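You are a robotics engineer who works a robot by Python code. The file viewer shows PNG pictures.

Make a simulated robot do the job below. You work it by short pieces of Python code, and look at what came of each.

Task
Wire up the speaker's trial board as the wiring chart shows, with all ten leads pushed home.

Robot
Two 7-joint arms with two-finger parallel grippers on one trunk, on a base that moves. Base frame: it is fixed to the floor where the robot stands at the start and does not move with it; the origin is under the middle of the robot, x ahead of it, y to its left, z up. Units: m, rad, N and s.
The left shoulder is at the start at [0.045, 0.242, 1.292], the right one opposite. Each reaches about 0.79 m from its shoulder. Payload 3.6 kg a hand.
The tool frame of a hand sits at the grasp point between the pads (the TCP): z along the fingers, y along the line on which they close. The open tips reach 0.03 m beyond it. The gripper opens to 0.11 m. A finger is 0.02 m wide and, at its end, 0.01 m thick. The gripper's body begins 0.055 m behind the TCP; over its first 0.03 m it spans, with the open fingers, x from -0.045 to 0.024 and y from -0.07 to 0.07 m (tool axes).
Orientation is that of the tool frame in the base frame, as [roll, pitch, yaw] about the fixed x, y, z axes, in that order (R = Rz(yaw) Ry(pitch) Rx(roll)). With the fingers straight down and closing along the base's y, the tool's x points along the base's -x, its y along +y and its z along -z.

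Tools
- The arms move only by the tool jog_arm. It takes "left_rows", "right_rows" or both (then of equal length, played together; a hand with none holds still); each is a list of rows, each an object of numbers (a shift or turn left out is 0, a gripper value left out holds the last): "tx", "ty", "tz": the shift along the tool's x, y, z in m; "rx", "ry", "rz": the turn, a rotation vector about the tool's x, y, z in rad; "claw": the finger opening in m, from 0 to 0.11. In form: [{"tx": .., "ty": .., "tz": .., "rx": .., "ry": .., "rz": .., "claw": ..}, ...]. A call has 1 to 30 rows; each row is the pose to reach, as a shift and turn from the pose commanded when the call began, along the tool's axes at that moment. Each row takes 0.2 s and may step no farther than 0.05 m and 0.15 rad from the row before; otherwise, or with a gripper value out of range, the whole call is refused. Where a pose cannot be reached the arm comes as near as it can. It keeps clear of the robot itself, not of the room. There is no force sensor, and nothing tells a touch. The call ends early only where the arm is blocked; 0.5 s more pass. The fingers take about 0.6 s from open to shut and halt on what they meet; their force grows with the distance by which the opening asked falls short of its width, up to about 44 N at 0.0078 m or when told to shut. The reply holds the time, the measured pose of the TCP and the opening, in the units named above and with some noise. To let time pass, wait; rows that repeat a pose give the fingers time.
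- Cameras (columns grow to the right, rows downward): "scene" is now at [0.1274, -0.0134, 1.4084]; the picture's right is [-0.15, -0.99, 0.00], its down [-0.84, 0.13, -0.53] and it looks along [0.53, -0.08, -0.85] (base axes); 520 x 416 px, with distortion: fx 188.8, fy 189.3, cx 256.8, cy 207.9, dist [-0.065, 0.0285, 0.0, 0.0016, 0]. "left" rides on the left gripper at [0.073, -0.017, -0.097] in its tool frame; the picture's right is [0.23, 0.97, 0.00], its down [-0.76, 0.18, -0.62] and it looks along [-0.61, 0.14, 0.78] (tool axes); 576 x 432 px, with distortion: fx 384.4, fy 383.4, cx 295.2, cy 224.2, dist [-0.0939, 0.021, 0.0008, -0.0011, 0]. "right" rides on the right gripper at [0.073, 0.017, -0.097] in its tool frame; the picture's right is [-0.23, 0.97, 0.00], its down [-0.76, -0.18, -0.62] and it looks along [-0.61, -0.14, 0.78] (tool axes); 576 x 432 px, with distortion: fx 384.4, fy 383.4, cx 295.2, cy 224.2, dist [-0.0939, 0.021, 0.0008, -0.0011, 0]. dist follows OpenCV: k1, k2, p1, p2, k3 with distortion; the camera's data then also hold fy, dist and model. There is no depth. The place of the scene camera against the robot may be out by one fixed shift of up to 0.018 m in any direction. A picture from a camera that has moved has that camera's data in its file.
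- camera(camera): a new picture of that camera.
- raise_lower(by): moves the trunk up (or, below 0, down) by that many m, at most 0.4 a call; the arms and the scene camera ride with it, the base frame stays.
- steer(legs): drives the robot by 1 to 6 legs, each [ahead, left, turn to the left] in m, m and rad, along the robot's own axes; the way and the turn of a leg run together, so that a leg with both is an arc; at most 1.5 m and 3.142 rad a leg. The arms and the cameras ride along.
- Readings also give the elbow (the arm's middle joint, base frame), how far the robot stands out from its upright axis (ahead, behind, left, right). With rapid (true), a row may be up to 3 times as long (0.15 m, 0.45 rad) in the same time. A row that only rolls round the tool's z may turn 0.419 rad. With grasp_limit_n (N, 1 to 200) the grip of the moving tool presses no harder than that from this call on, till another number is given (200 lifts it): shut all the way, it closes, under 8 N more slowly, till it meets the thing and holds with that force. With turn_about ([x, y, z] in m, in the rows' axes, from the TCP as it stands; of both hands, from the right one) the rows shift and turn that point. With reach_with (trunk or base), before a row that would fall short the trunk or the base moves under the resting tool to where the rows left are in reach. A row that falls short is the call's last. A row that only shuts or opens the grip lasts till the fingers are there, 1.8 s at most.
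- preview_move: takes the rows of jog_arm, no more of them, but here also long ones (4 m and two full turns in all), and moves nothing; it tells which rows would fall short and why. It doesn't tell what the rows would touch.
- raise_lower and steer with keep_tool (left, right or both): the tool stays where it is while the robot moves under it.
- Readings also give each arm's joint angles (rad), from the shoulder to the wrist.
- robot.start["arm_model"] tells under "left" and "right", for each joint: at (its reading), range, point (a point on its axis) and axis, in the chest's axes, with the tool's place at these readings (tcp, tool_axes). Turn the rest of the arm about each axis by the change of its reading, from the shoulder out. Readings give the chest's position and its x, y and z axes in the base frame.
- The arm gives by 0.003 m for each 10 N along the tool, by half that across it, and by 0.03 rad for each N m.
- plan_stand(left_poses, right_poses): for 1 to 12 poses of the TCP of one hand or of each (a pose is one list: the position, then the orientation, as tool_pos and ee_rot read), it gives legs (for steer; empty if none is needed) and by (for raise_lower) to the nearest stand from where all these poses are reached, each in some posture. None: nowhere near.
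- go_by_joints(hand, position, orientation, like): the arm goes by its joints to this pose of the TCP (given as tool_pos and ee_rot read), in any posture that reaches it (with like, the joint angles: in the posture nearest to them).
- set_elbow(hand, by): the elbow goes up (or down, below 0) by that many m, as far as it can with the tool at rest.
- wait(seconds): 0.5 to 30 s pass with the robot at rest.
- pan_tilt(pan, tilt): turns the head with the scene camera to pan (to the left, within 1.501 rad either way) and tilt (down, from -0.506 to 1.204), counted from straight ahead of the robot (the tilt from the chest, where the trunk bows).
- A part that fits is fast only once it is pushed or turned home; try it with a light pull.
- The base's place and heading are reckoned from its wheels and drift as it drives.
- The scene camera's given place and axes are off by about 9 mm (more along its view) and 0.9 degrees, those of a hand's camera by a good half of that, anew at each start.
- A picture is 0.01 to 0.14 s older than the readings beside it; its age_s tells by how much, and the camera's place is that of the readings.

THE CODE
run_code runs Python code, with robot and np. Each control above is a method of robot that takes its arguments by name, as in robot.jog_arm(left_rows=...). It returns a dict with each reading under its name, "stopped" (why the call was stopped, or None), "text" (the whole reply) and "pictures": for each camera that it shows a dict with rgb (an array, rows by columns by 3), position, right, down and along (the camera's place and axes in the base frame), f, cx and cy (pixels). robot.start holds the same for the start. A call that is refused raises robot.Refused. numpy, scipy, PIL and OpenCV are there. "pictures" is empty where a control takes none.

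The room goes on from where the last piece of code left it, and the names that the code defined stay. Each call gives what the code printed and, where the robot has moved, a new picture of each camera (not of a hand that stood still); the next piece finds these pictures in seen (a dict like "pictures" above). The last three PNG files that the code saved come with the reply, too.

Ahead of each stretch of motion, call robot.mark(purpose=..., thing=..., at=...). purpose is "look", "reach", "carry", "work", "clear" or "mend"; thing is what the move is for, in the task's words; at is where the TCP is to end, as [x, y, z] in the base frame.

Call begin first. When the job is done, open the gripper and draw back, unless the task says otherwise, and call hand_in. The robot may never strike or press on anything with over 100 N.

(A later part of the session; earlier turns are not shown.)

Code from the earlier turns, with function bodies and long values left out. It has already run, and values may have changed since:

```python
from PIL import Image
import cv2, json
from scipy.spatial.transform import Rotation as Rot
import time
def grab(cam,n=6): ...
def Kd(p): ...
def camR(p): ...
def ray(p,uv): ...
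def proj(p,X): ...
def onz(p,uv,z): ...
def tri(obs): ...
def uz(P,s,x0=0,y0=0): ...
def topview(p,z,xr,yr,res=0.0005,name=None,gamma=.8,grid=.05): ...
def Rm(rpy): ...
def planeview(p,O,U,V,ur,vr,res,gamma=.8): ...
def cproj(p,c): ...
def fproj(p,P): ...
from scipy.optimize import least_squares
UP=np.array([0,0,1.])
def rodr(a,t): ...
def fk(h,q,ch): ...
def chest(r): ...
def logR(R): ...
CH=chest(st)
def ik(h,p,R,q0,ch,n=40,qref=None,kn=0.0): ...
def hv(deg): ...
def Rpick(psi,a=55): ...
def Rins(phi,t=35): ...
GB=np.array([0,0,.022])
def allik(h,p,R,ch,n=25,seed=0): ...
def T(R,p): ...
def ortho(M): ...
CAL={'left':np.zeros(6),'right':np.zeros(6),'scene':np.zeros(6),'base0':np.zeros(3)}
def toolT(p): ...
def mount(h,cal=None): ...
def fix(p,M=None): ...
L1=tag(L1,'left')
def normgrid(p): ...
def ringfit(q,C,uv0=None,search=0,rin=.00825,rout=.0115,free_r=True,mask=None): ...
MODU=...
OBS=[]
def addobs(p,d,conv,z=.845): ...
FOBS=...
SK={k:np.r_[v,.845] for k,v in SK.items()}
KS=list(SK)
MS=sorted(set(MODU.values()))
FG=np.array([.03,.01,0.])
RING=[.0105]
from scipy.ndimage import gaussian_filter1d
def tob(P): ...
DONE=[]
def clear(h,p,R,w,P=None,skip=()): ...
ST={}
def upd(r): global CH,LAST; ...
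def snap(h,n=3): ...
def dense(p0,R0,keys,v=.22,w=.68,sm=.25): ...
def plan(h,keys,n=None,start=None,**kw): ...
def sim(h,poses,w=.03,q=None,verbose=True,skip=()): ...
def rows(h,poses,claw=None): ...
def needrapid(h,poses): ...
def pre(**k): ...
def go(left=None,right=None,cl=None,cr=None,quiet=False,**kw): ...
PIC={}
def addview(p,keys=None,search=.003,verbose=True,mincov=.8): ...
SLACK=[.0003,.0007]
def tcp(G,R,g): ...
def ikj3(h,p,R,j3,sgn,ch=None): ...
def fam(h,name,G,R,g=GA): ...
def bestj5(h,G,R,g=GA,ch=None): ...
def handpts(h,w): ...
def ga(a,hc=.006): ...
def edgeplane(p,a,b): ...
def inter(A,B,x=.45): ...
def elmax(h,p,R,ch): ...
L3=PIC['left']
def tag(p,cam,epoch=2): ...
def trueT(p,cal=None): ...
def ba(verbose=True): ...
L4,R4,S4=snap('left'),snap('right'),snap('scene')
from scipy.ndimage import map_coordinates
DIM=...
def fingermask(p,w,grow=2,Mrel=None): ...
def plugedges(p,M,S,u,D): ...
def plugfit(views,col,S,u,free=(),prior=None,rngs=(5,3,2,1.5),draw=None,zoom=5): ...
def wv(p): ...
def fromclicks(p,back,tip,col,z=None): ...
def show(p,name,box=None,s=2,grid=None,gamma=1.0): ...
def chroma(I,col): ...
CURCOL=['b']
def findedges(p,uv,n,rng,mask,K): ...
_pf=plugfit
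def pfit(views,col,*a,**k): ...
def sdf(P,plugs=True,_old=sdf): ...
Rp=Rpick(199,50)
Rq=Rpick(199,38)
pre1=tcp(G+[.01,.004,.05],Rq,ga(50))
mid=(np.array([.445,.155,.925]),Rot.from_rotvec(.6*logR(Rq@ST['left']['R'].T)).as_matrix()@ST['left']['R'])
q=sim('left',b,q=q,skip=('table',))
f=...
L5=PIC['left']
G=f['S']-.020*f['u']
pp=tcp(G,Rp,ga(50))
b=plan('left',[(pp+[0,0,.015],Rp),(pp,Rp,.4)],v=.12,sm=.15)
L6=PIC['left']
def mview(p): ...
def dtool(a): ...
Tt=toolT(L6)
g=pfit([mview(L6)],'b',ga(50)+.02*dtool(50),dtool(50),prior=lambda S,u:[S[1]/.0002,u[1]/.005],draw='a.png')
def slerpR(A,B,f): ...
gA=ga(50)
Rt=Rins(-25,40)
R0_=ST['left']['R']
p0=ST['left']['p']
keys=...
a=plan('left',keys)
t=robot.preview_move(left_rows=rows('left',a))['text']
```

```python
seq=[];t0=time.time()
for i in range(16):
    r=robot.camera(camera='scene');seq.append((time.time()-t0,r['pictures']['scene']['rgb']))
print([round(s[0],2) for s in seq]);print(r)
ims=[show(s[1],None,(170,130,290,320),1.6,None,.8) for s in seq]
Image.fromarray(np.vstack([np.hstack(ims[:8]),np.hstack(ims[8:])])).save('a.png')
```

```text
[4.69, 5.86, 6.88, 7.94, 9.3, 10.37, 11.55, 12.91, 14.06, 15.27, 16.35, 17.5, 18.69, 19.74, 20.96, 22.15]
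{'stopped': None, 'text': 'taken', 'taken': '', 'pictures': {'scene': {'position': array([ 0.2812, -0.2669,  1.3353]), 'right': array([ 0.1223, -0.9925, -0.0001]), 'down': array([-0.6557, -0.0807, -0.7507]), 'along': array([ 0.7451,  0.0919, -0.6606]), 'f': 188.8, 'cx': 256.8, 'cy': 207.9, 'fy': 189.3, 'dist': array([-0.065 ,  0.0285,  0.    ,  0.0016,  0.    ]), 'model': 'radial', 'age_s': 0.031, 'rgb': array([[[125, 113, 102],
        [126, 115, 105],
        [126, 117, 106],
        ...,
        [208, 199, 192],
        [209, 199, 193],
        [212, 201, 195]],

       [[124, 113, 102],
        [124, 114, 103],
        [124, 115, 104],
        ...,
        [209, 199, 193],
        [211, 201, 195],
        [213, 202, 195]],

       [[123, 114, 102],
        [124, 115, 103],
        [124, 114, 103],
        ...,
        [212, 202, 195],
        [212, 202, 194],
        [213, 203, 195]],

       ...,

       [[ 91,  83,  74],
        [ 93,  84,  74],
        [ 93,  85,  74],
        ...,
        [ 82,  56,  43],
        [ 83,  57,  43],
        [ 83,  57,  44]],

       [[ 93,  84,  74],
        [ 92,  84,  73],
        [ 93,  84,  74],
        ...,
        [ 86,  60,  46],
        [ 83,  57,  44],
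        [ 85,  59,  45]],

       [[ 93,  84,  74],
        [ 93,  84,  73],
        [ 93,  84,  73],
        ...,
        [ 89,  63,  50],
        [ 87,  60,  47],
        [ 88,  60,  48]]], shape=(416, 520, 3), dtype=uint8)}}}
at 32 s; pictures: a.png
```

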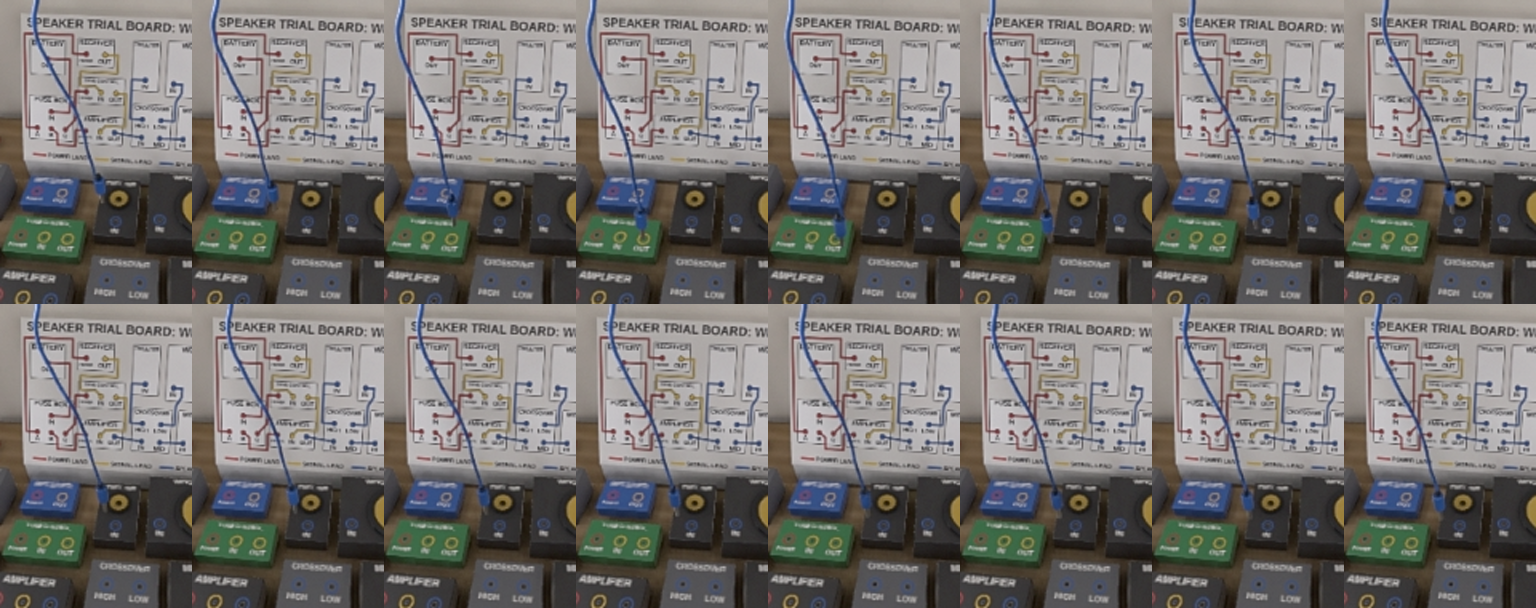

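```python
Rb=Rins(55);g=tcp(np.array([.50,-.16,.985])-.13*hv(55),Rb,GB)
qb=ikj3('right',g,Rb,-1.6,-1)[0];print(qb,g)
q0=ST['right']['q'];print(min((min(v[0] for v in clear('right',*fk('right',q0+(qb-q0)*s,CH)[:2],.11).values()) for s in np.linspace(0,1,11))))
robot.mark(purpose='reach',thing='hanging plug of the blue speaker lead',at=g.tolist())
r=robot.go_by_joints(hand='right',position=g.tolist(),orientation=Rot.from_matrix(Rb).as_euler('xyz').tolist(),like=qb.tolist());upd(r);print(r['text'])
seq=[]
for i in range(10):
    r=robot.camera(camera='right');seq.append(tag(r['pictures']['right'],'right'))
ims=[show(s,None,(120,0,460,300),.95,None,.8) for s in seq]
Image.fromarray(np.vstack([np.hstack(ims[:5]),np.hstack(ims[5:])])).save('a.png')
```

```text
[ 1.5677  0.4723 -1.6     2.5078  1.3448 -1.5932  1.6018] [ 0.4182 -0.2768  1.003 ]
0.0714
t: 37.2
left_tool_pos: [0.4491, -0.1415, 1.4019]
left_ee_rot: [3.135, 0.7, 2.703]
left_grip_width: 0.0133
left_joint angles: [2.644, 0.747, -1.318, 1.899, 2.691, -2.03, 1.59]
left_elbow: [0.3101, 0.1508, 1.3947]
right_tool_pos: [0.4184, -0.2763, 1.0034]
right_ee_rot: [-3.136, 0.61, -2.177]
right_grip_width: 0.1099
right_joint angles: [1.585, 0.468, -1.609, 2.503, 1.346, -1.581, 1.602]
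right_elbow: [0.4596, -0.6352, 1.1542]
trunk travel left (down, up): [-0.306, 0.457]
robot x, y, heading: [0.1012, -0.2815, 0.0]
stands out: [0.428, 0.317, 0.502, 0.42]
chest position: [0.1509, -0.2793, 1.1951]
chest axes: [[0.99, 0.0021, -0.1412], [-0.0021, 1.0, 0.0], [0.1412, 0.0003, 0.99]]
head pan, tilt: [0.12, 0.721]
at 37 s; pictures: scene, right, a.png
```

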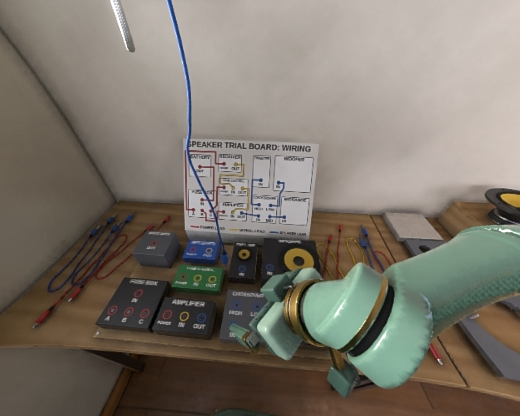

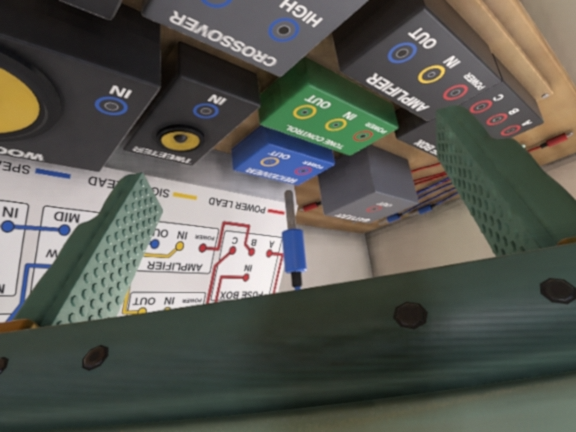

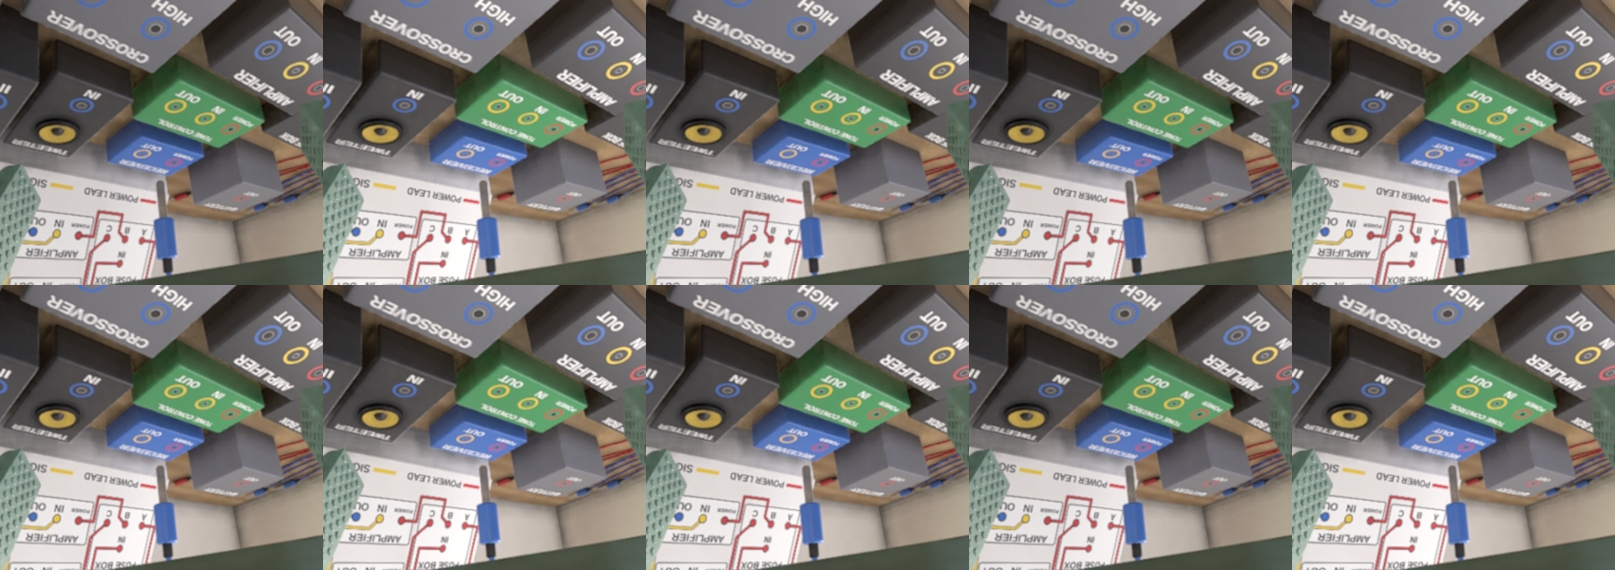

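```python
R5=snap('right');R5['w']=.11;PIC['right']=R5
addview(R5,search=.005);addview(L6);ba()
def fitscene(p):
    ob=[]
    for it in range(2):
        q=fix(p);ob=[]
        for k in KS:
            if k in DONE: continue
            f=ringfit(q,SK[k],search=.009 if it==0 else .003,rin=RING[0]*.717,rout=RING[0],free_r=False)
            if f and f['amp']>35 and f['cov']>.5: ob.append((k,f['uv']))
        def F(c):
            M=p['T0']@T(Rot.from_rotvec(c[3:]).as_matrix(),c[:3])
            return np.r_[(cproj(p,(np.array([SK[k] for k,_ in ob])-M[:3,3])@M[:3,:3])-np.array([u for _,u in ob])).ravel()/.2,c/.012]
        o=least_squares(F,CAL['scene2'],loss='soft_l1',x_scale=1e-3);CAL['scene2']=o.x
    print('scene',len(ob),(o.x*1e3).round(1),np.median(np.abs(o.fun[:-6]))*.2)
fitscene(S4)
S,u=np.zeros(3),-UP
o,v=ray(fix(R5),(293,229));S=o+v*.27
for i in range(4):
    R5=snap('right',1);R5['w']=.11
    f=pfit([wv(R5)],'b',S,u,draw='a.png');S,u=f['S'],f['u'];print(f)
    r=robot.wait(seconds=.5)
S6=snap('scene',1);show(S6,'b.png',(190,220,260,290),10,10,.8);print(fproj(fix(S6),np.array([S,S-u*.0286,f['tip']])))
```

```text
right [('FA', [2.3, 3.0], 0.96), ('FB', [2.2, 3.3], 0.967), ('FC', [2.2, 3.5], 0.986), ('AP', [2.2, 3.7], 0.989), ('AI', [2.9, 3.9], 0.999), ('AO', [2.8, 3.6], 1.001), ('TP', [2.9, 4.0], 0.969), ('TI', [3.2, 4.1], 0.989), ('TO', [3.4, 3.9], 0.995), ('RP', [3.2, 3.4], 0.943), ('RO', [3.4, 3.6], 0.966), ('CH', [3.0, 2.3], 0.998), ('TW', [4.2, 3.8], 0.998), ('WO', [3.8, 1.6], 0.999)]
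left [('FA', [-2.9, -0.1], 1.01)]
px rms [('l', 6, 0.38), ('r', 8, 0.27), ('l', 8, 0.36), ('r', 3, 0.15), ('s', 18, 0.15), ('s', 20, 0.14), ('l', 6, 0.52), ('r', 1, 0.44), ('l', 4, 0.92), ('l', 7, 0.51), ('l', 2, 1.05), ('r', 14, 0.21), ('l', 1, 4.13)]
finger [ 0.1  0.2  0.  -0.4  0.1 -1.  -0.5 -0.3 -0.1  0.3 -0.   0.5 -0.3  0.1  0.6  0.1]
left [  1.4 -12.9 -10.    7.6  -5.4 -13.2] [0.6 0.3 0.6 1.2 2.2 1.3]
right [-3.5  2.3 -2.3 -1.6  6.6 -0.5] [0.5 0.3 0.6 1.5 1.7 1.3]
base1 [ 0.2 -0.7  2.5] [0.3 0.6 1.1]
FG [28.9629  9.7243  0.6408] ring 10.611846260412802 z {'A': 854.6, 'B': 883.2, 'C': 844.8, 'F': 846.4, 'M': 858.9, 'O': 874.6, 'R': 842.4, 'T': 844.4, 'W': 848.5} sd [0.7 4.1 0.6 0.6 0.8 0.6 0.7 0.6 0.6]
scene 19 [ 9.5 -3.7  0.4  2.1  8.  -7.4] 0.05640128975400671
{'S': array([ 0.5187, -0.1735,  0.9687]), 'u': array([-0.1139, -0.0714, -0.9909]), 'D': {}, 'sd': array([0.99, 1.01, 0.46]), 'res': [(37, 0.1)], 'tip': array([ 0.5153, -0.1757,  0.9389])}
{'S': array([ 0.5193, -0.1732,  0.9686]), 'u': array([-0.1242, -0.0816, -0.9889]), 'D': {}, 'sd': array([0.95, 0.97, 0.44]), 'res': [(37, 0.13)], 'tip': array([ 0.5156, -0.1756,  0.9389])}
{'S': array([ 0.5182, -0.1743,  0.9693]), 'u': array([-0.1262, -0.0775, -0.989 ]), 'D': {}, 'sd': array([0.88, 0.91, 0.4 ]), 'res': [(37, 0.1)], 'tip': array([ 0.5144, -0.1767,  0.9396])}
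{'S': array([ 0.519 , -0.1736,  0.9688]), 'u': array([-0.1235, -0.0799, -0.9891]), 'D': {}, 'sd': array([0.97, 0.99, 0.46]), 'res': [(37, 0.09)], 'tip': array([ 0.5152, -0.176 ,  0.9392])}
[[222.957  258.9343]
 [220.9081 250.0712]
 [224.9539 267.5182]]
at 39 s; pictures: scene, a.png, b.png
```

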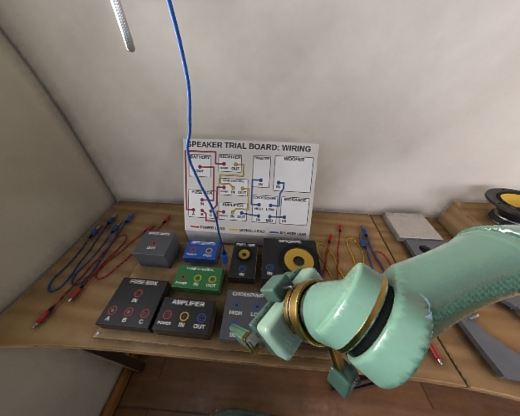

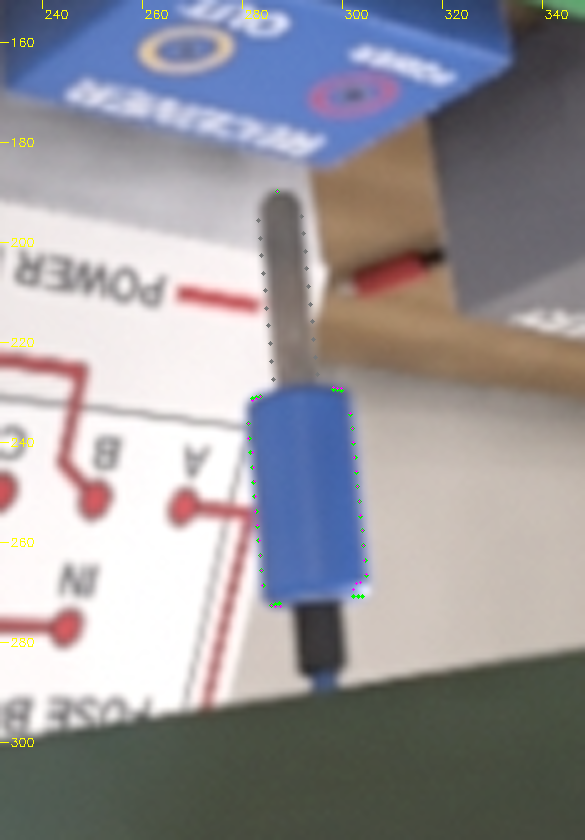

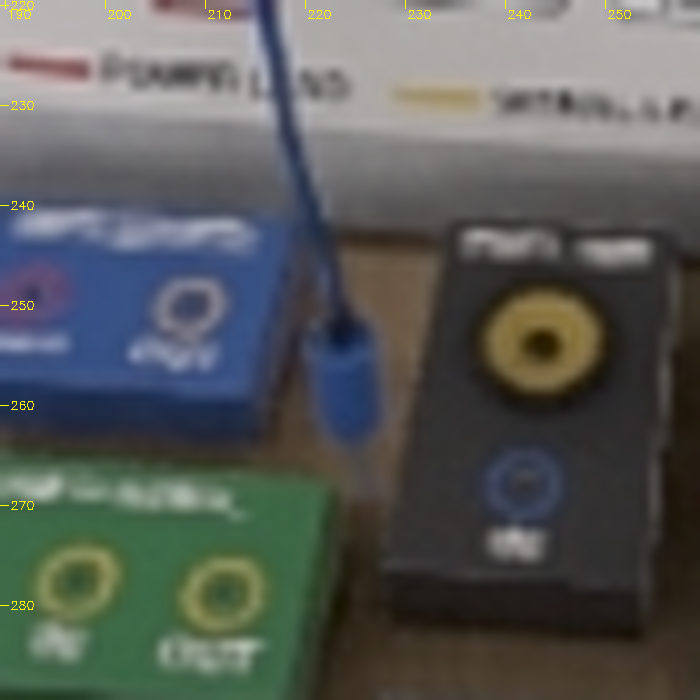

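```python
def sfm(sl=(.001,.002),intr=False,verbose=True):
    "bundle with explicit per-view pose errors; diagnostic"
    pics={}
    for o in OBS:
        if o['p']['cam']!='scene': pics.setdefault(id(o['p']),(o['p'],[]))[1].append(o)
    G=[(p,np.array([KS.index(o['k']) for o in os]),np.array([o['uv'] for o in os]),np.array([o.get('ang',np.nan) for o in os])) for p,os in pics.values()]
    x0=np.r_[CAL['left'],CAL['right'],np.zeros(6),CAL['base0'],FG,RING[0],np.ravel([SK[k][:2] for k in KS]),[np.mean([SK[k][2] for k in KS if MODU[k]==m]) for m in MS],CAL['base1'],np.zeros(6*len(G))]
    mi=np.array([MS.index(MODU[k]) for k in KS])
    def f(x,split=False):
        cal=dict(left=x[:6],right=x[6:12],base0=x[18:21],base1=x[74:77]);S=np.c_[x[25:65].reshape(20,2),x[65:74][mi]];out=[];o2=[]
        def ip(h):
            v=x[12:15] if h=='left' else x[15:18];q=dict(L1);q['f']*=1+v[0];q['fy']*=1+v[0];q['cx']+=v[1]*384;q['cy']+=v[2]*384;return q
        for i,(p,ix,uv,ang) in enumerate(G):
            d=x[77+6*i:83+6*i];M=trueT(p,cal);t=toolT(p)[:3,3];Rr=Rot.from_rotvec(d[3:]).as_matrix();M=T(Rr@M[:3,:3],t+Rr@(M[:3,3]-t)+d[:3])
            c=(S[ix]-M[:3,3])@M[:3,:3];out.append((cproj(ip(p['cam']),c)-uv).ravel()/.1);ok=~np.isnan(ang)
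            if ok.any(): o2.append((x[24]/np.linalg.norm(c[ok],axis=1)/ang[ok]-1)/.015)
        fo=[];fg=x[21:24]
        for h,(fx,fy),uv in FOBS:
            M=mount(h,cal);X=np.array([np.sign(fx)*fg[1],fy+np.sign(fy)*fg[2],fg[0]]);fo.append((cproj(ip(h),(X-M[:3,3])@M[:3,:3])-uv)/.7)
        pr=np.r_[x[:3]/.006,x[3:6]/.008,x[6:9]/.006,x[9:12]/.008,x[12:18]/(.01 if intr else 1e-5),x[18:21]/.01,x[74:77]/.005,(fg-[.03,.01,0])/[.001,.0005,.001],(x[77:].reshape(-1,6)/np.repeat(sl,3)).ravel(),(x[25:74]-x0[25:74])/.05]
        if split: return out,fo,pr
        return np.concatenate(out+o2+fo+[pr])
    o=least_squares(f,x0,x_scale=1e-3,max_nfev=8,ftol=1e-4);x=o.x;out,fo,pr=f(x,True)
    print('cost',round(o.cost,1),'px',[round(float(np.sqrt(np.mean(r**2))*.1),2) for r in out]);print('L',(x[:6]*1e3).round(1),'R',(x[6:12]*1e3).round(1),'intr',(x[12:18]*1e3).round(1),'FG',x[21:24]*1e3,'ring',x[24]*1e3,'z',(x[65:74]*1e3).round(1))
    if verbose:
        for g,d in zip(G,x[77:].reshape(-1,6)): print(g[0]['cam'],g[0]['epoch'],len(g[1]),(d*1e3).round(1))
sfm();sfm(intr=True,verbose=False);sfm((.0002,.0004),True,False)
R5=snap('right',2);R5['w']=.11;S6=snap('scene',2);fitscene(S6)
f=pfit([wv(R5),wv(S6)],'b',S-.005*v,-UP,free=('rb','Lb','Lp'),draw='a.png',rngs=(4,3,2,1.5));print(f)
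```

```text
cost 34.4 px [0.01, 0.01, 0.02, 0.01, 0.01, 0.0, 0.03, 0.02, 0.01, 0.03, 0.0]
L [  1.1 -12.7  -9.4   9.1  -3.  -13.3] R [-3.4  2.2 -1.7 -1.5  5.5 -0.9] intr [-0. -0. -0.  0. -0.  0.] FG [29.6815  9.7177  0.6493] ring 10.57582956898211 z [854.3 882.7 844.2 846.2 858.2 874.1 842.  844.  848.1]
left 0 6 [ 0.4  0.1  0.5 -0.3 -0.4  0.4]
right 0 8 [-0.4 -0.1 -0.4 -0.2  0.6  0.2]
left 1 8 [ 0.2  0.6  0.5  0.  -0.6  1.2]
right 1 3 [-0.   0.1 -0.2 -0.3  0.1  0.4]
left 1 6 [-0.   0.5  0.9  0.2 -0.2 -0. ]
right 1 1 [ 0.1 -0.4 -0.2 -0.2 -0.  -0.1]
left 1 4 [-0.3 -0.7 -0.1 -0.4  0.1 -2.1]
left 2 7 [-0.   0.8 -0.3 -0.2  0.6 -0. ]
left 2 2 [-0.6 -0.   0.   0.1  0.1  0.6]
right 2 14 [-0.6  0.2 -0.4  0.8  1.  -0.2]
left 2 1 [ 1.3 -1.  -0.5  0.2  0.1  0.5]
cost 28.3 px [0.01, 0.01, 0.02, 0.01, 0.02, 0.0, 0.03, 0.02, 0.02, 0.03, 0.0]
L [  0.4 -13.1  -7.7  10.6   1.3 -13.3] R [-2.9  2.  -2.  -1.5  1.  -1.9] intr [-8.7 -3.9 -7.4  2.  -0.5  3.7] FG [29.8075  9.7276  0.6955] ring 10.52994895833041 z [854.8 882.9 844.5 846.5 858.5 874.4 842.5 844.5 848.6]
cost 89.5 px [0.05, 0.03, 0.03, 0.03, 0.06, 0.02, 0.07, 0.06, 0.07, 0.05, 0.06]
L [  1.4 -13.8  -9.9  11.2   0.1 -11.5] R [-3.2  2.2 -2.7 -0.5  3.9 -0.1] intr [ -1.   -8.7 -10.    0.1  -1.6   1.2] FG [28.52    9.7302  0.6766] ring 10.579160582938464 z [855.3 883.7 845.  847.  859.2 875.3 842.9 844.9 849. ]
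scene 17 [ 9.6 -3.7  0.3  1.8  8.2 -6.5] 0.0428373521662877
{'S': array([ 0.5122, -0.1804,  0.9709]), 'u': array([-0.2366, -0.1851, -0.9538]), 'D': {'rb': 7.01, 'Lb': 28.15, 'Lp': 27.45}, 'sd': array([0.43, 0.43, 0.19]), 'res': [(37, 0.1), (37, 0.4)], 'tip': array([ 0.5057, -0.1855,  0.9447])}
at 39 s; pictures: a.png
```

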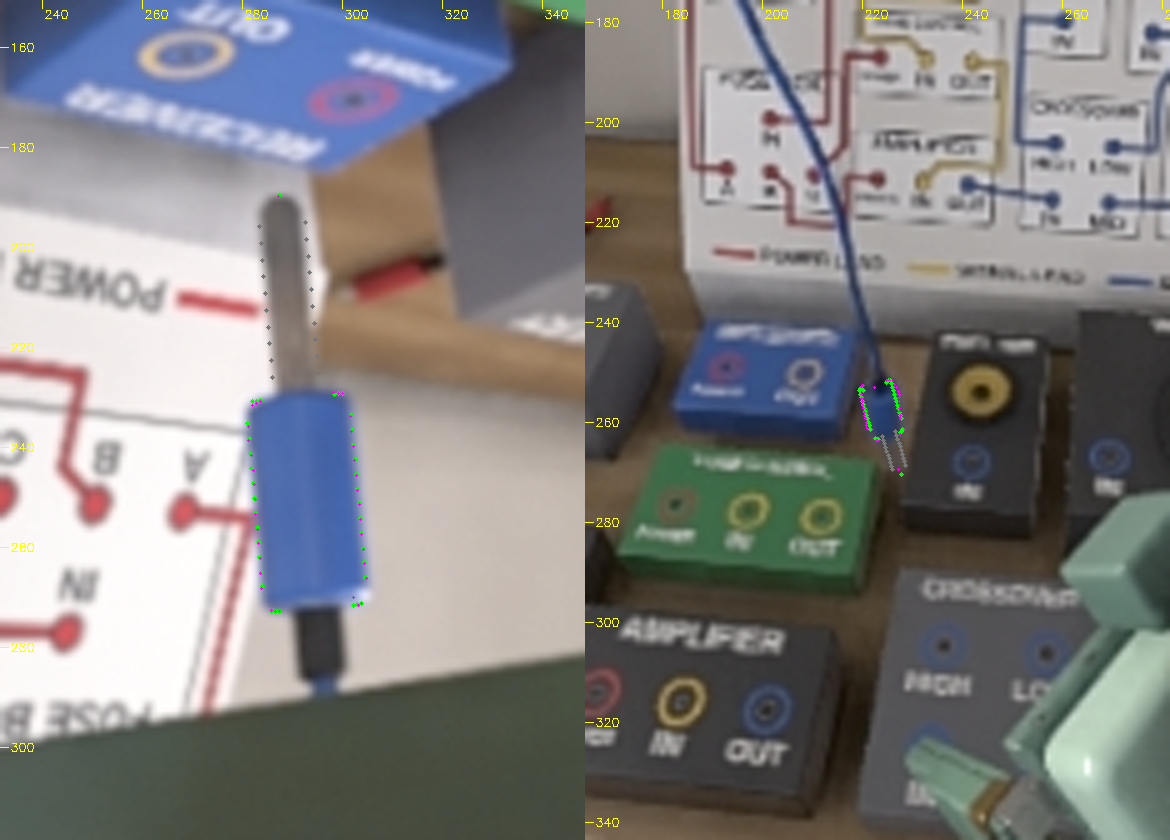

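```python
SLACK[:]=[.0008,.0013]
import inspect
for o in OBS:
    if o['p']['cam']!='scene': o['w']=2.5
ba()
def localize(p,add=True,search=.003,verbose=True,upd_=True):
    os_=[o for o in OBS if o['p'] is p]
    if not os_:
        n0=len(OBS);addview(p,search=search,verbose=False);os_=OBS[n0:]
        for o in os_: o['w']=2.5
        if not add: del OBS[n0:]
    M0=trueT(p);t=toolT(p)[:3,3]
    def Mx(d): Rr=Rot.from_rotvec(d[3:]).as_matrix();return T(Rr@M0[:3,:3],t+Rr@(M0[:3,3]-t)+d[:3])
    d=np.zeros(6)
    if os_:
        X=np.array([SK[o['k']] for o in os_]);uv=np.array([o['uv'] for o in os_])
        def F(d): M=Mx(d);return np.r_[(cproj(p,(X-M[:3,3])@M[:3,:3])-uv).ravel()/.1,d[:3]/.0009,d[3:]/.0015]
        o=least_squares(F,d,x_scale=1e-3,loss='soft_l1',f_scale=2);d=o.x
        if verbose: print(p['cam'],'loc',[x['k'] for x in os_],(d*1e3).round(1),'px',np.abs(o.fun[:-6]*.1).max().round(2))
    p['M']=Mx(d);p['Tt']=p['M']@np.linalg.inv(mount(p['cam']))
    if upd_: ST[p['cam']]['p'],ST[p['cam']]['R']=p['Tt'][:3,3].copy(),p['Tt'][:3,:3].copy()
    return p['M']
def wv(p): return (p,p.get('M',None) if 'M' in p else trueT(p),fingermask(p,p.get('w',.11)) if p['cam']!='scene' else None)
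fitscene(S6);localize(R5)
f=pfit([wv(R5),wv(S6)],'b',f['S'],-UP,rngs=(3,2,1.5));print(f)
Gh=f['S']-.019*f['u'];Rb=Rins(55,28);gp=tcp(Gh,Rb,GB)
a=plan('right',[(gp-.04*hv(55),Rb)],v=.12,sm=.2);sim('right',a,w=.06)
go(right=a,cr=np.linspace(.1,.05,len(a)))
R6=PIC['right'];localize(R6);S7=snap('scene',2)
f=pfit([wv(R6),wv(R5),wv(S6)],'b',f['S'],f['u'],free=('rb','Lb','Lp'),draw='a.png',zoom=4);print(f)
```

```text
px rms [('l', 6, 0.64), ('r', 8, 0.53), ('l', 8, 0.65), ('r', 3, 0.19), ('s', 18, 0.16), ('s', 20, 0.14), ('l', 6, 0.8), ('r', 1, 0.6), ('l', 4, 1.36), ('l', 7, 1.01), ('l', 2, 0.94), ('r', 14, 0.55), ('l', 1, 4.21)]
finger [ 0.1  0.3 -0.1 -0.3  0.2 -0.7 -0.3  0.1 -0.1  0.1  0.   0.2 -0.4  0.1  0.5 -0.1]
left [  1.2 -12.7  -9.6   8.8  -3.6 -13.2] [0.6 0.3 0.9 1.1 2.1 1.4]
right [-3.3  2.2 -2.  -1.7  5.  -0.9] [0.6 0.4 0.9 1.5 1.6 1.5]
base1 [0.3 0.5 1.2] [0.7 0.9 1.3]
FG [29.4224  9.7252  0.6707] ring 10.59058828235361 z {'A': 854.7, 'B': 882.9, 'C': 844.6, 'F': 846.6, 'M': 858.6, 'O': 874.6, 'R': 842.6, 'T': 844.6, 'W': 848.6} sd [0.9 4.1 0.8 0.8 0.9 0.9 0.9 0.9 0.9]
scene 18 [ 9.4 -0.1 -0.6  7.4  8.2 -4.5] 0.06940176433377587
right loc ['FA', 'FB', 'FC', 'AP', 'AI', 'AO', 'TP', 'TI', 'TO', 'RP', 'RO', 'CH', 'TW', 'WO'] [-0.6  0.6 -0.5  0.5  0.2 -0.2] px 0.13
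{'S': array([ 0.5106, -0.1805,  0.9702]), 'u': array([-0.2727, -0.2157, -0.9376]), 'D': {}, 'sd': array([0.38, 0.37, 0.15]), 'res': [(37, 0.34), (36, 0.27)], 'tip': array([ 0.5025, -0.187 ,  0.942 ])}
right n 8 err 0.0015 dq 0.10 margin 0.02 q [ 1.64  0.28 -1.57  2.09  1.57 -1.52  1.36] el [ 0.48 -0.58  1.17] {'finger': (0.1067, 'O', 5), 'body': (0.1735, 'O', 5), 'cam': (0.1715, 'M', 0), 'wrist': (0.2082, 'M', 0), 'arm': (0.2334, 'M', 0)}
right t 41.7 p [ 0.488  -0.2173  1.0073] err mm [ 1.   0.4 -0.1] rot mrad [ 3.6  2.  -4.3] w 0.0499 q [ 1.64  0.27 -1.57  2.09  1.57 -1.52  1.36] el [ 0.48 -0.58  1.17] rd [-2.7  0.4 -2.4]
["right joints allow a turn about the tool's z of: [1.571, -4.363]"]
right loc ['FA', 'FB', 'FC', 'FIN', 'AP', 'TP', 'TI', 'TO', 'RO', 'TW', 'WO'] [-1.4  0.3 -0.1 -0.3 -0.2  0.5] px 0.1
{'S': array([ 0.5112, -0.1797,  0.9709]), 'u': array([-0.1877, -0.1523, -0.9703]), 'D': {'rb': 7.4, 'Lb': 27.92, 'Lp': 28.02}, 'sd': array([0.24, 0.26, 0.17]), 'res': [(35, 0.27), (37, 0.34), (36, 0.35)], 'tip': array([ 0.5059, -0.1839,  0.9437])}
at 42 s; pictures: scene, right, a.png
```

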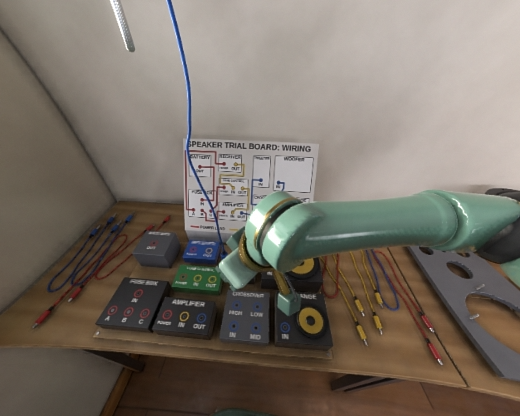

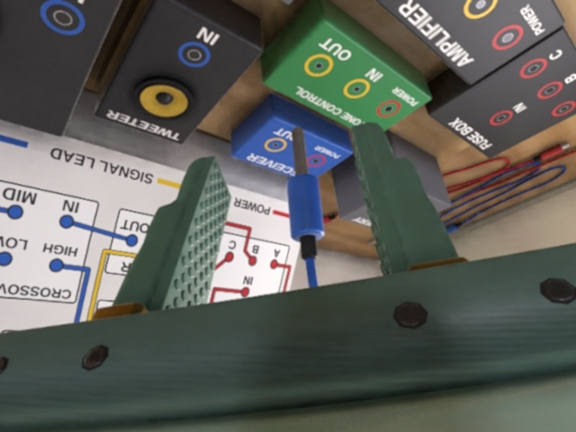

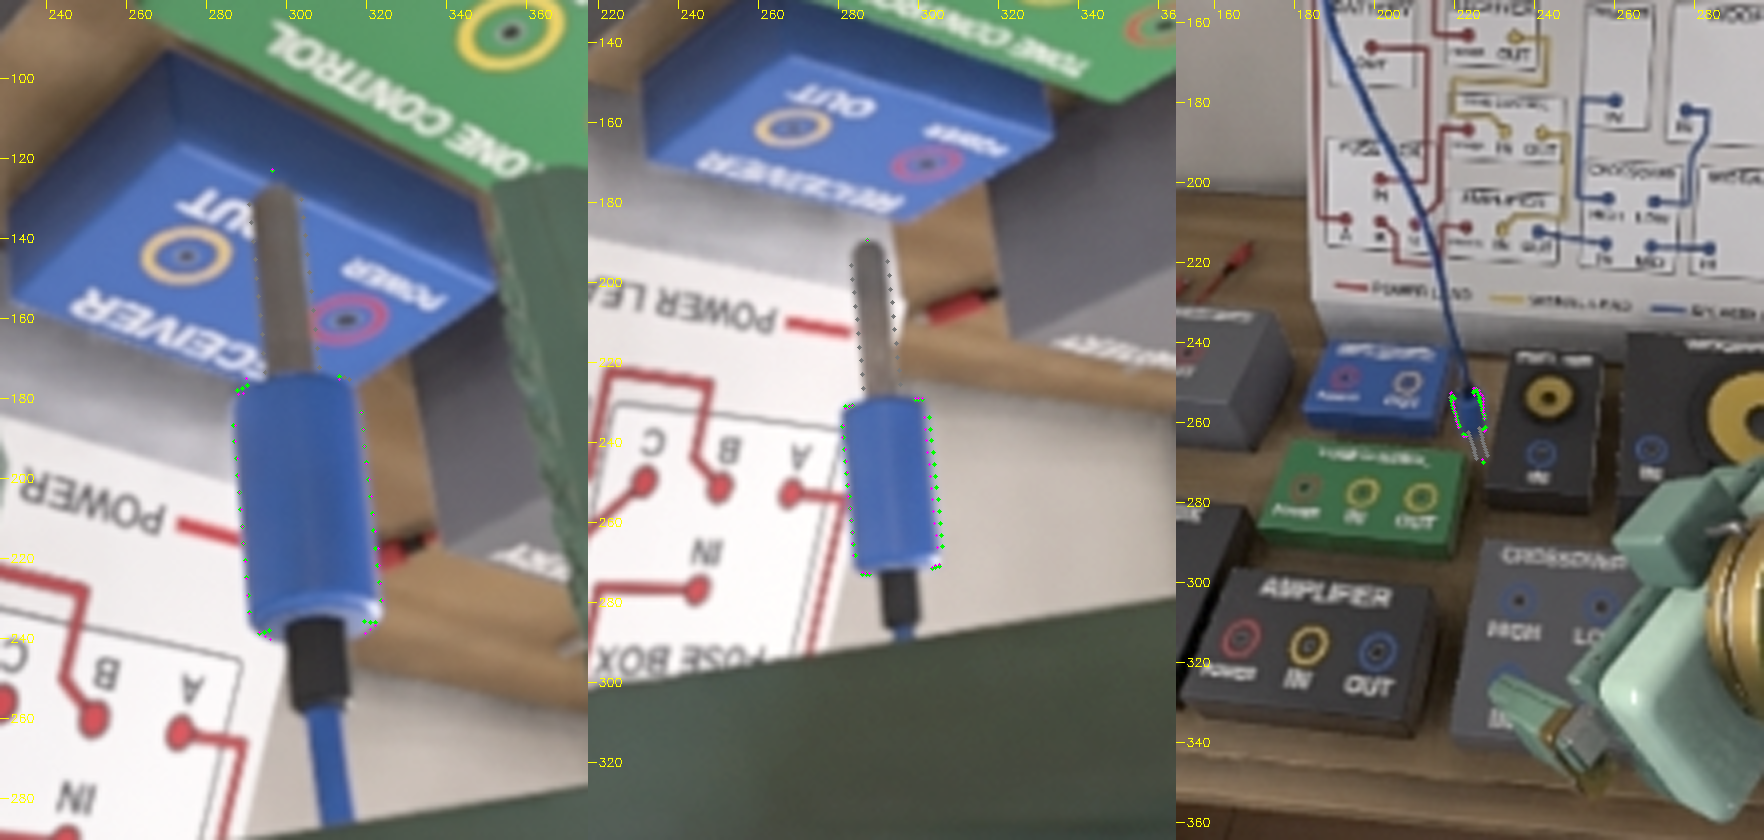

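```python
def plugedges(p,M,S,u,D):
    S=(S-M[:3,3])@M[:3,:3];u=u@M[:3,:3];c=-S+u*(S@u);dc=np.linalg.norm(c);c/=dc;s=np.cross(u,c);P=[];N=[];K=[]
    for r,ts,k in((D['rb'],np.linspace(-D['Lb']+.002,-.002,14),0),(D['rp'],np.linspace(.004,D['Lp']-.0035,max(2,int(D['Lp0']/.0025)-1)),1)):
        al=r/dc
        for sg in(-1,1):
            n=c*al+sg*s*np.sqrt(1-al*al)
            for t in ts: P.append(S+u*t+n*r);N.append(n);K.append(k)
    for t,o in((0,1),(-D['Lb'],-1)):
        C=S+u*t;sg=-1 if (-C@u)*o>0 else 1
        for f in (-.8,-.72,-.64,-.56,.56,.64,.72,.8):
            P.append(C+D['rb']*(f*s+sg*np.sqrt(1-f*f)*c));N.append(u*o+.0*s);K.append(2 if (o==1 or abs(f)>.6) else 4)
    rt=D['rp']*.9;C=S+u*(D['Lp']-rt);vd=C/np.linalg.norm(C);e=u-vd*(u@vd);e/=np.linalg.norm(e);e2=np.cross(vd,e)
    for an in(-.6,-.3,0,.3,.6): n=e*np.cos(an)+e2*np.sin(an);P.append(C+n*rt);N.append(n);K.append(3)
    P=np.array(P);uv=cproj(p,P);n=cproj(p,P+np.array(N)*1e-4)-uv;K=np.array(K);n/=np.linalg.norm(n,axis=1)[:,None]
    ax=cproj(p,S+u*1e-3)-cproj(p,S);ax/=np.linalg.norm(ax);pp_=np.array([-ax[1],ax[0]])
    n=np.where((K<2)[:,None],np.sign(n@pp_)[:,None]*pp_,n)
    uv=uv+n*np.where((K==0)|(K==2),D.get('be',0)*1e3,0)[:,None]
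    ok=K<4
    return uv[ok],n[ok],K[ok]
def findedges(p,uv,n,rng,mask,K):
    ts=np.arange(-rng-4,rng+4.01,.25);X=uv[:,None]+ts[None,:,None]*n[:,None];im=p.setdefault('fl',p['rgb'].astype(np.float32))
    tg=np.c_[-n[:,1],n[:,0]][:,None]
    I=sum(np.stack([map_coordinates(im[...,c],[(X+tg*o)[...,1],(X+tg*o)[...,0]],order=1,mode='nearest') for c in range(3)],-1) for o in(-.7,0,.7))/3
    g=np.linalg.norm(gaussian_filter1d(I,2.6,axis=1,order=1),axis=2)*4;C=chroma(I,CURCOL[0]);off=[];wt=[];H,W=im.shape[:2]
    gc=-gaussian_filter1d(C,2.6,axis=1,order=1)*4;ks=np.arange(16,len(ts)-16);pri=np.exp(-.5*(ts[ks]/(rng*1.3))**2)
    pw=np.linalg.norm(uv[K==1][0]-uv[K==1][(K==1).sum()//2])
    for a in range(len(uv)):
        if K[a] in(0,2):
            sc=np.array([C[a,k-9:k-2].mean()-C[a,k+4:k+16].max() for k in ks]);j=(np.maximum(sc,0)*pri).argmax();k=ks[j]
            y=g[a]+10*gc[a];k=k-5+y[k-5:k+6].argmax();w=np.clip(sc[j]/.25,0,1)*min(1,g[a,k]/8)
        else:
            y=g[a];k=ks[(y[ks]*pri).argmax()];k=k-2+y[k-2:k+3].argmax();w=min(1,y[k]/12)**2*((.7 if pw>9 and rng<=2 else .15) if K[a]==1 else .7)
        y0,y1,y2=y[k-1:k+2];den=y0-2*y1+y2;off.append(ts[k]+(np.clip(.5*(y0-y2)/den,-1,1)*.25 if den<0 else 0));wt.append(w)
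    wt=np.array(wt);wt*=(uv[:,0]>3)&(uv[:,0]<W-4)&(uv[:,1]>3)&(uv[:,1]<H-4)
    if mask is not None: wt*=~mask[np.clip(uv[:,1].round().astype(int),0,H-1),np.clip(uv[:,0].round().astype(int),0,W-1)]
    return uv+np.array(off)[:,None]*n,wt
for c in DIM: DIM[c]['be']=0.
def nearmask(p,w):
    M=mount(p['cam']);m=np.zeros(p['rgb'].shape[:2],np.uint8);s=np.sign(M[1,3])
    X=np.array([(x,s*(w/2+y),z) for x in(-.0098,.0098) for y in(.0003,.012) for z in np.linspace(-.06,.030,5)])
    cv2.fillConvexPoly(m,cv2.convexHull(np.round(cproj(p,(X-M[:3,3])@M[:3,:3])).astype(np.int32)),1)
    return cv2.dilate(m,np.ones((5,5),np.uint8))>0
def mview(p): return (p,mount(p['cam']),nearmask(p,p['w']))
f=pfit([wv(R6),wv(R5)],'b',f['S'],-UP,free=('rb','Lb','Lp','rp','be'),draw='a.png',zoom=5);print(f)
f2=pfit([wv(R6),wv(R5),wv(S6)],'b',f['S'],-UP,free=('rb','Lb','Lp','rp','be'));print(f2)
for p in (L3,L4,L5): localize(p,verbose=False,upd_=False)
f3=pfit([wv(L5),wv(L3),wv(L4)],'b',np.array([.388,.1786,.807]),hv(182.5),free=('rb','Lb','Lp','rp','be'));print(f3)
L7=snap('left');g=pfit([mview(L7),mview(L6)],'b',ga(50)+.022*dtool(50),dtool(50),free=('rp',),prior=lambda S,u:[S[1]/.0003,u[1]/.003],draw='b.png');print(g,np.degrees(np.arctan2(g['u'][2],g['u'][0])))
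```

```text
{'S': array([ 0.5112, -0.1799,  0.9713]), 'u': array([-0.0073,  0.0368, -0.9993]), 'D': {'rb': 7.94, 'Lb': 28.15, 'Lp': 30.33, 'rp': 2.85, 'be': -1.51}, 'sd': array([0.27, 0.29, 0.22]), 'res': [(65, 0.21), (47, 0.26)], 'tip': array([ 0.511 , -0.1788,  0.941 ])}
{'S': array([ 0.5118, -0.1792,  0.9714]), 'u': array([-0.0583, -0.0175, -0.9981]), 'D': {'rb': 7.35, 'Lb': 27.12, 'Lp': 29.93, 'rp': 2.86, 'be': 0.04}, 'sd': array([0.18, 0.19, 0.14]), 'res': [(68, 0.24), (47, 0.31), (47, 0.23)], 'tip': array([ 0.51  , -0.1797,  0.9415])}
{'S': array([0.3884, 0.1781, 0.8082]), 'u': array([-0.9982, -0.0558,  0.0215]), 'D': {'rb': 6.67, 'Lb': 26.81, 'Lp': 29.84, 'rp': 2.15, 'be': 0.98}, 'sd': array([0.17, 0.07, 0.18]), 'res': [(36, 0.11), (41, 0.17), (47, 0.18)], 'tip': array([0.3586, 0.1764, 0.8088])}
{'S': array([0.0087, 0.0004, 0.0432]), 'u': array([ 0.6566, -0.0076,  0.7542]), 'D': {'rp': 2.09}, 'sd': array([0.22, 0.14, 0.53]), 'res': [(30, 0.88), (31, 0.47)], 'tip': array([0.0284, 0.0001, 0.0658])} 48.95751279478221
at 42 s; pictures: a.png, b.png
```

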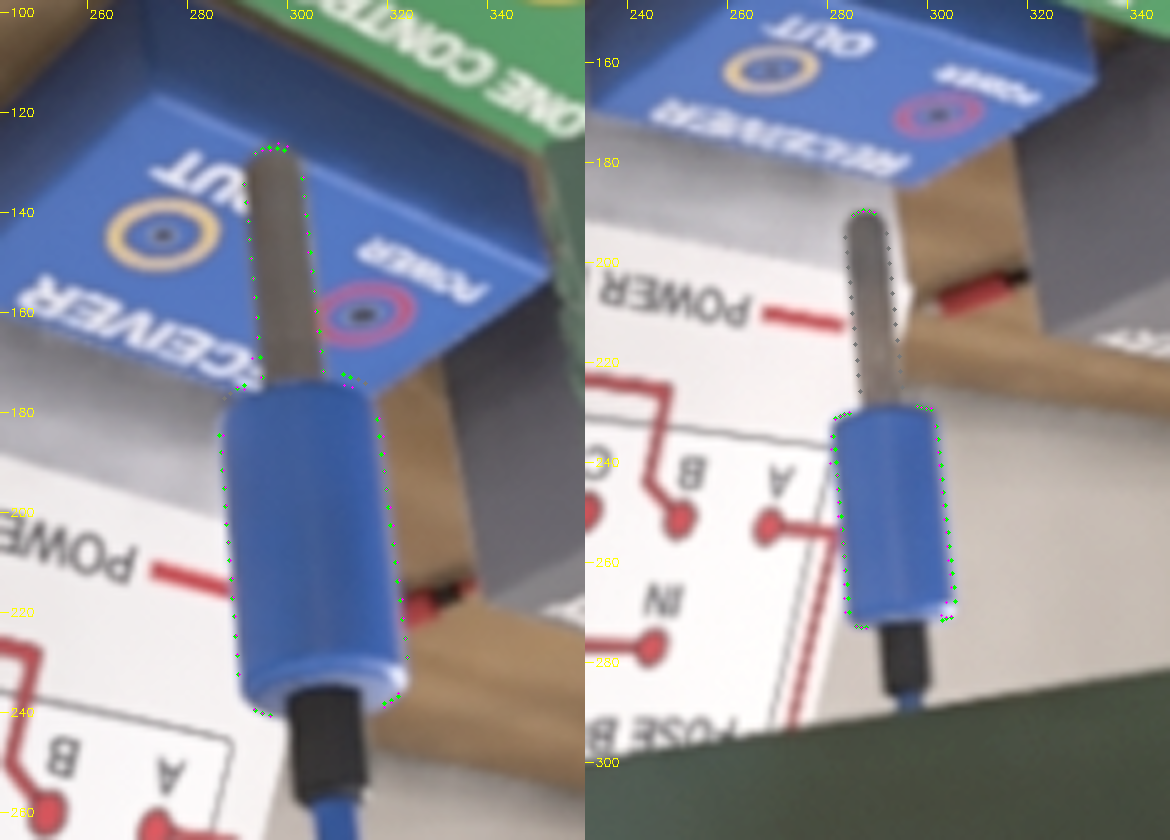

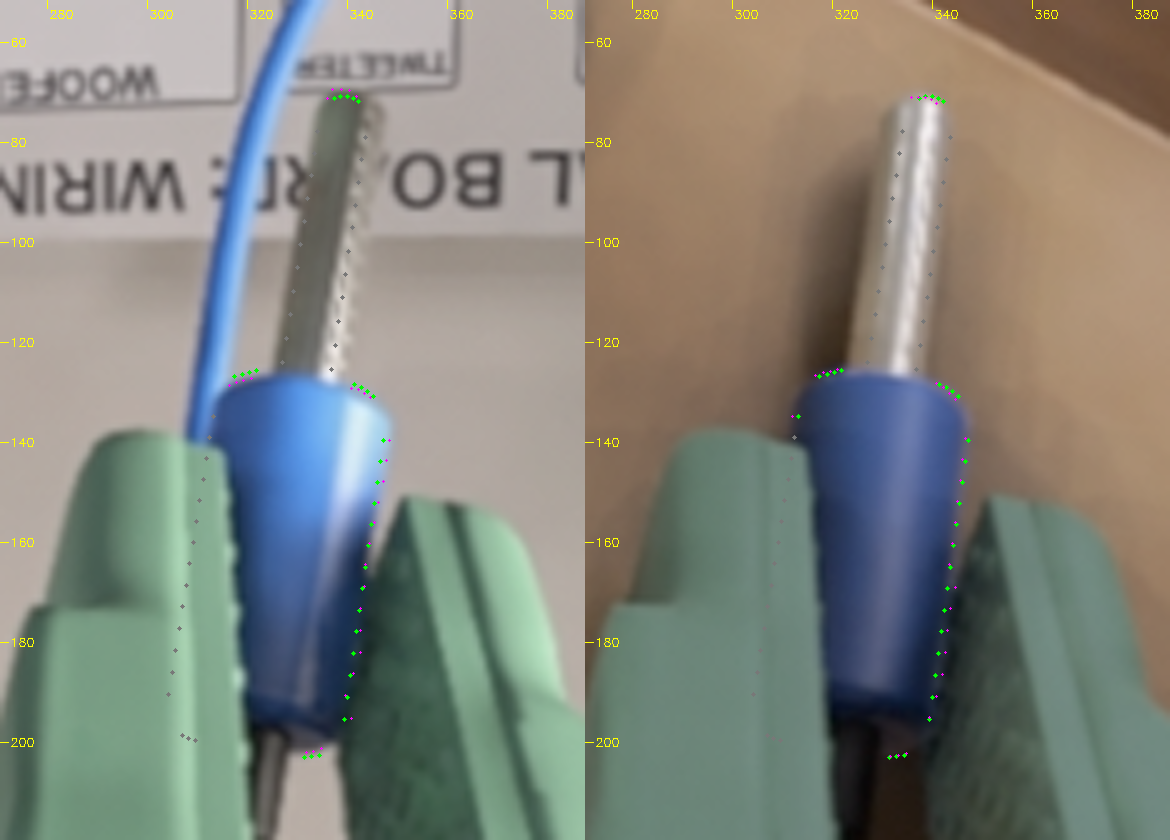

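```python
DIM['b'].update(rb=.0072,Lb=.0274,Lp=.030,rp=.00295)
TZ=.801
S=np.array([.5115,-.1795,.9713]);Gh=S+.0185*UP;Rb=Rins(55,35);gp=tcp(Gh,Rb,GB)
a=plan('right',[(gp,Rb)],v=.08,sm=.15);sim('right',a,w=.04)
robot.mark(purpose='reach',thing='hanging plug of the blue speaker lead',at=gp.tolist())
go(right=a+[a[-1]]*2,cr=list(np.linspace(.05,.03,len(a)))+[.03,0])
R7=PIC['right'];localize(R7)
def inhand(p,col,S,u,draw='a.png',**k):
    g=pfit([mview(p)],col,S,u,prior=lambda S,u:[S[1]/.0003,u[1]/.003],draw=draw,**k);g['ang']=round(float(np.degrees(np.arctan2(g['u'][0],g['u'][2]))),1);print(g);return g
Tt=R7['Tt'];print('expected',Tt[:3,:3].T@(S-Tt[:3,3]),Tt[:3,:3].T@-UP)
gB=inhand(R7,'b',GB+.0185*dtool(55),dtool(55))
```

```text
right n 5 err 0.0002 dq 0.07 margin 0.42 q [ 1.58  0.24 -1.55  2.04  1.4  -1.45  1.33] el [ 0.48 -0.57  1.15] {'finger': (0.1099, 'O', 0), 'body': (0.1671, 'O', 4), 'cam': (0.1704, 'M', 4), 'wrist': (0.2082, 'O', 4), 'arm': (0.2287, 'O', 4)}
right t 43.5 p [ 0.5057 -0.1922  1.008 ] err mm [ 1.4 -2.4  0.2] rot mrad [-5.4  1.2 -3.8] w 0.013 q [ 1.59  0.24 -1.55  2.04  1.41 -1.45  1.33] el [ 0.48 -0.57  1.15] rd [-1.5 -0.1 -0.5]
["right joints allow a turn about the tool's z of: [1.745, -4.363]"]
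right loc ['FB', 'FIN', 'BO', 'TP', 'TI', 'RP'] [-0.8 -0.  -0.3  1.2  1.   0.6] px 0.18
expected [0.009  0.0019 0.038 ] [0.5698 0.0007 0.8218]
{'S': array([0.0087, 0.0004, 0.0395]), 'u': array([0.5971, 0.0068, 0.8021]), 'D': {}, 'sd': array([0.25, 0.1 , 0.52]), 'res': [(51, 0.27)], 'tip': array([0.0266, 0.0006, 0.0636]), 'ang': 36.7}
at 44 s; pictures: scene, right, a.png
```

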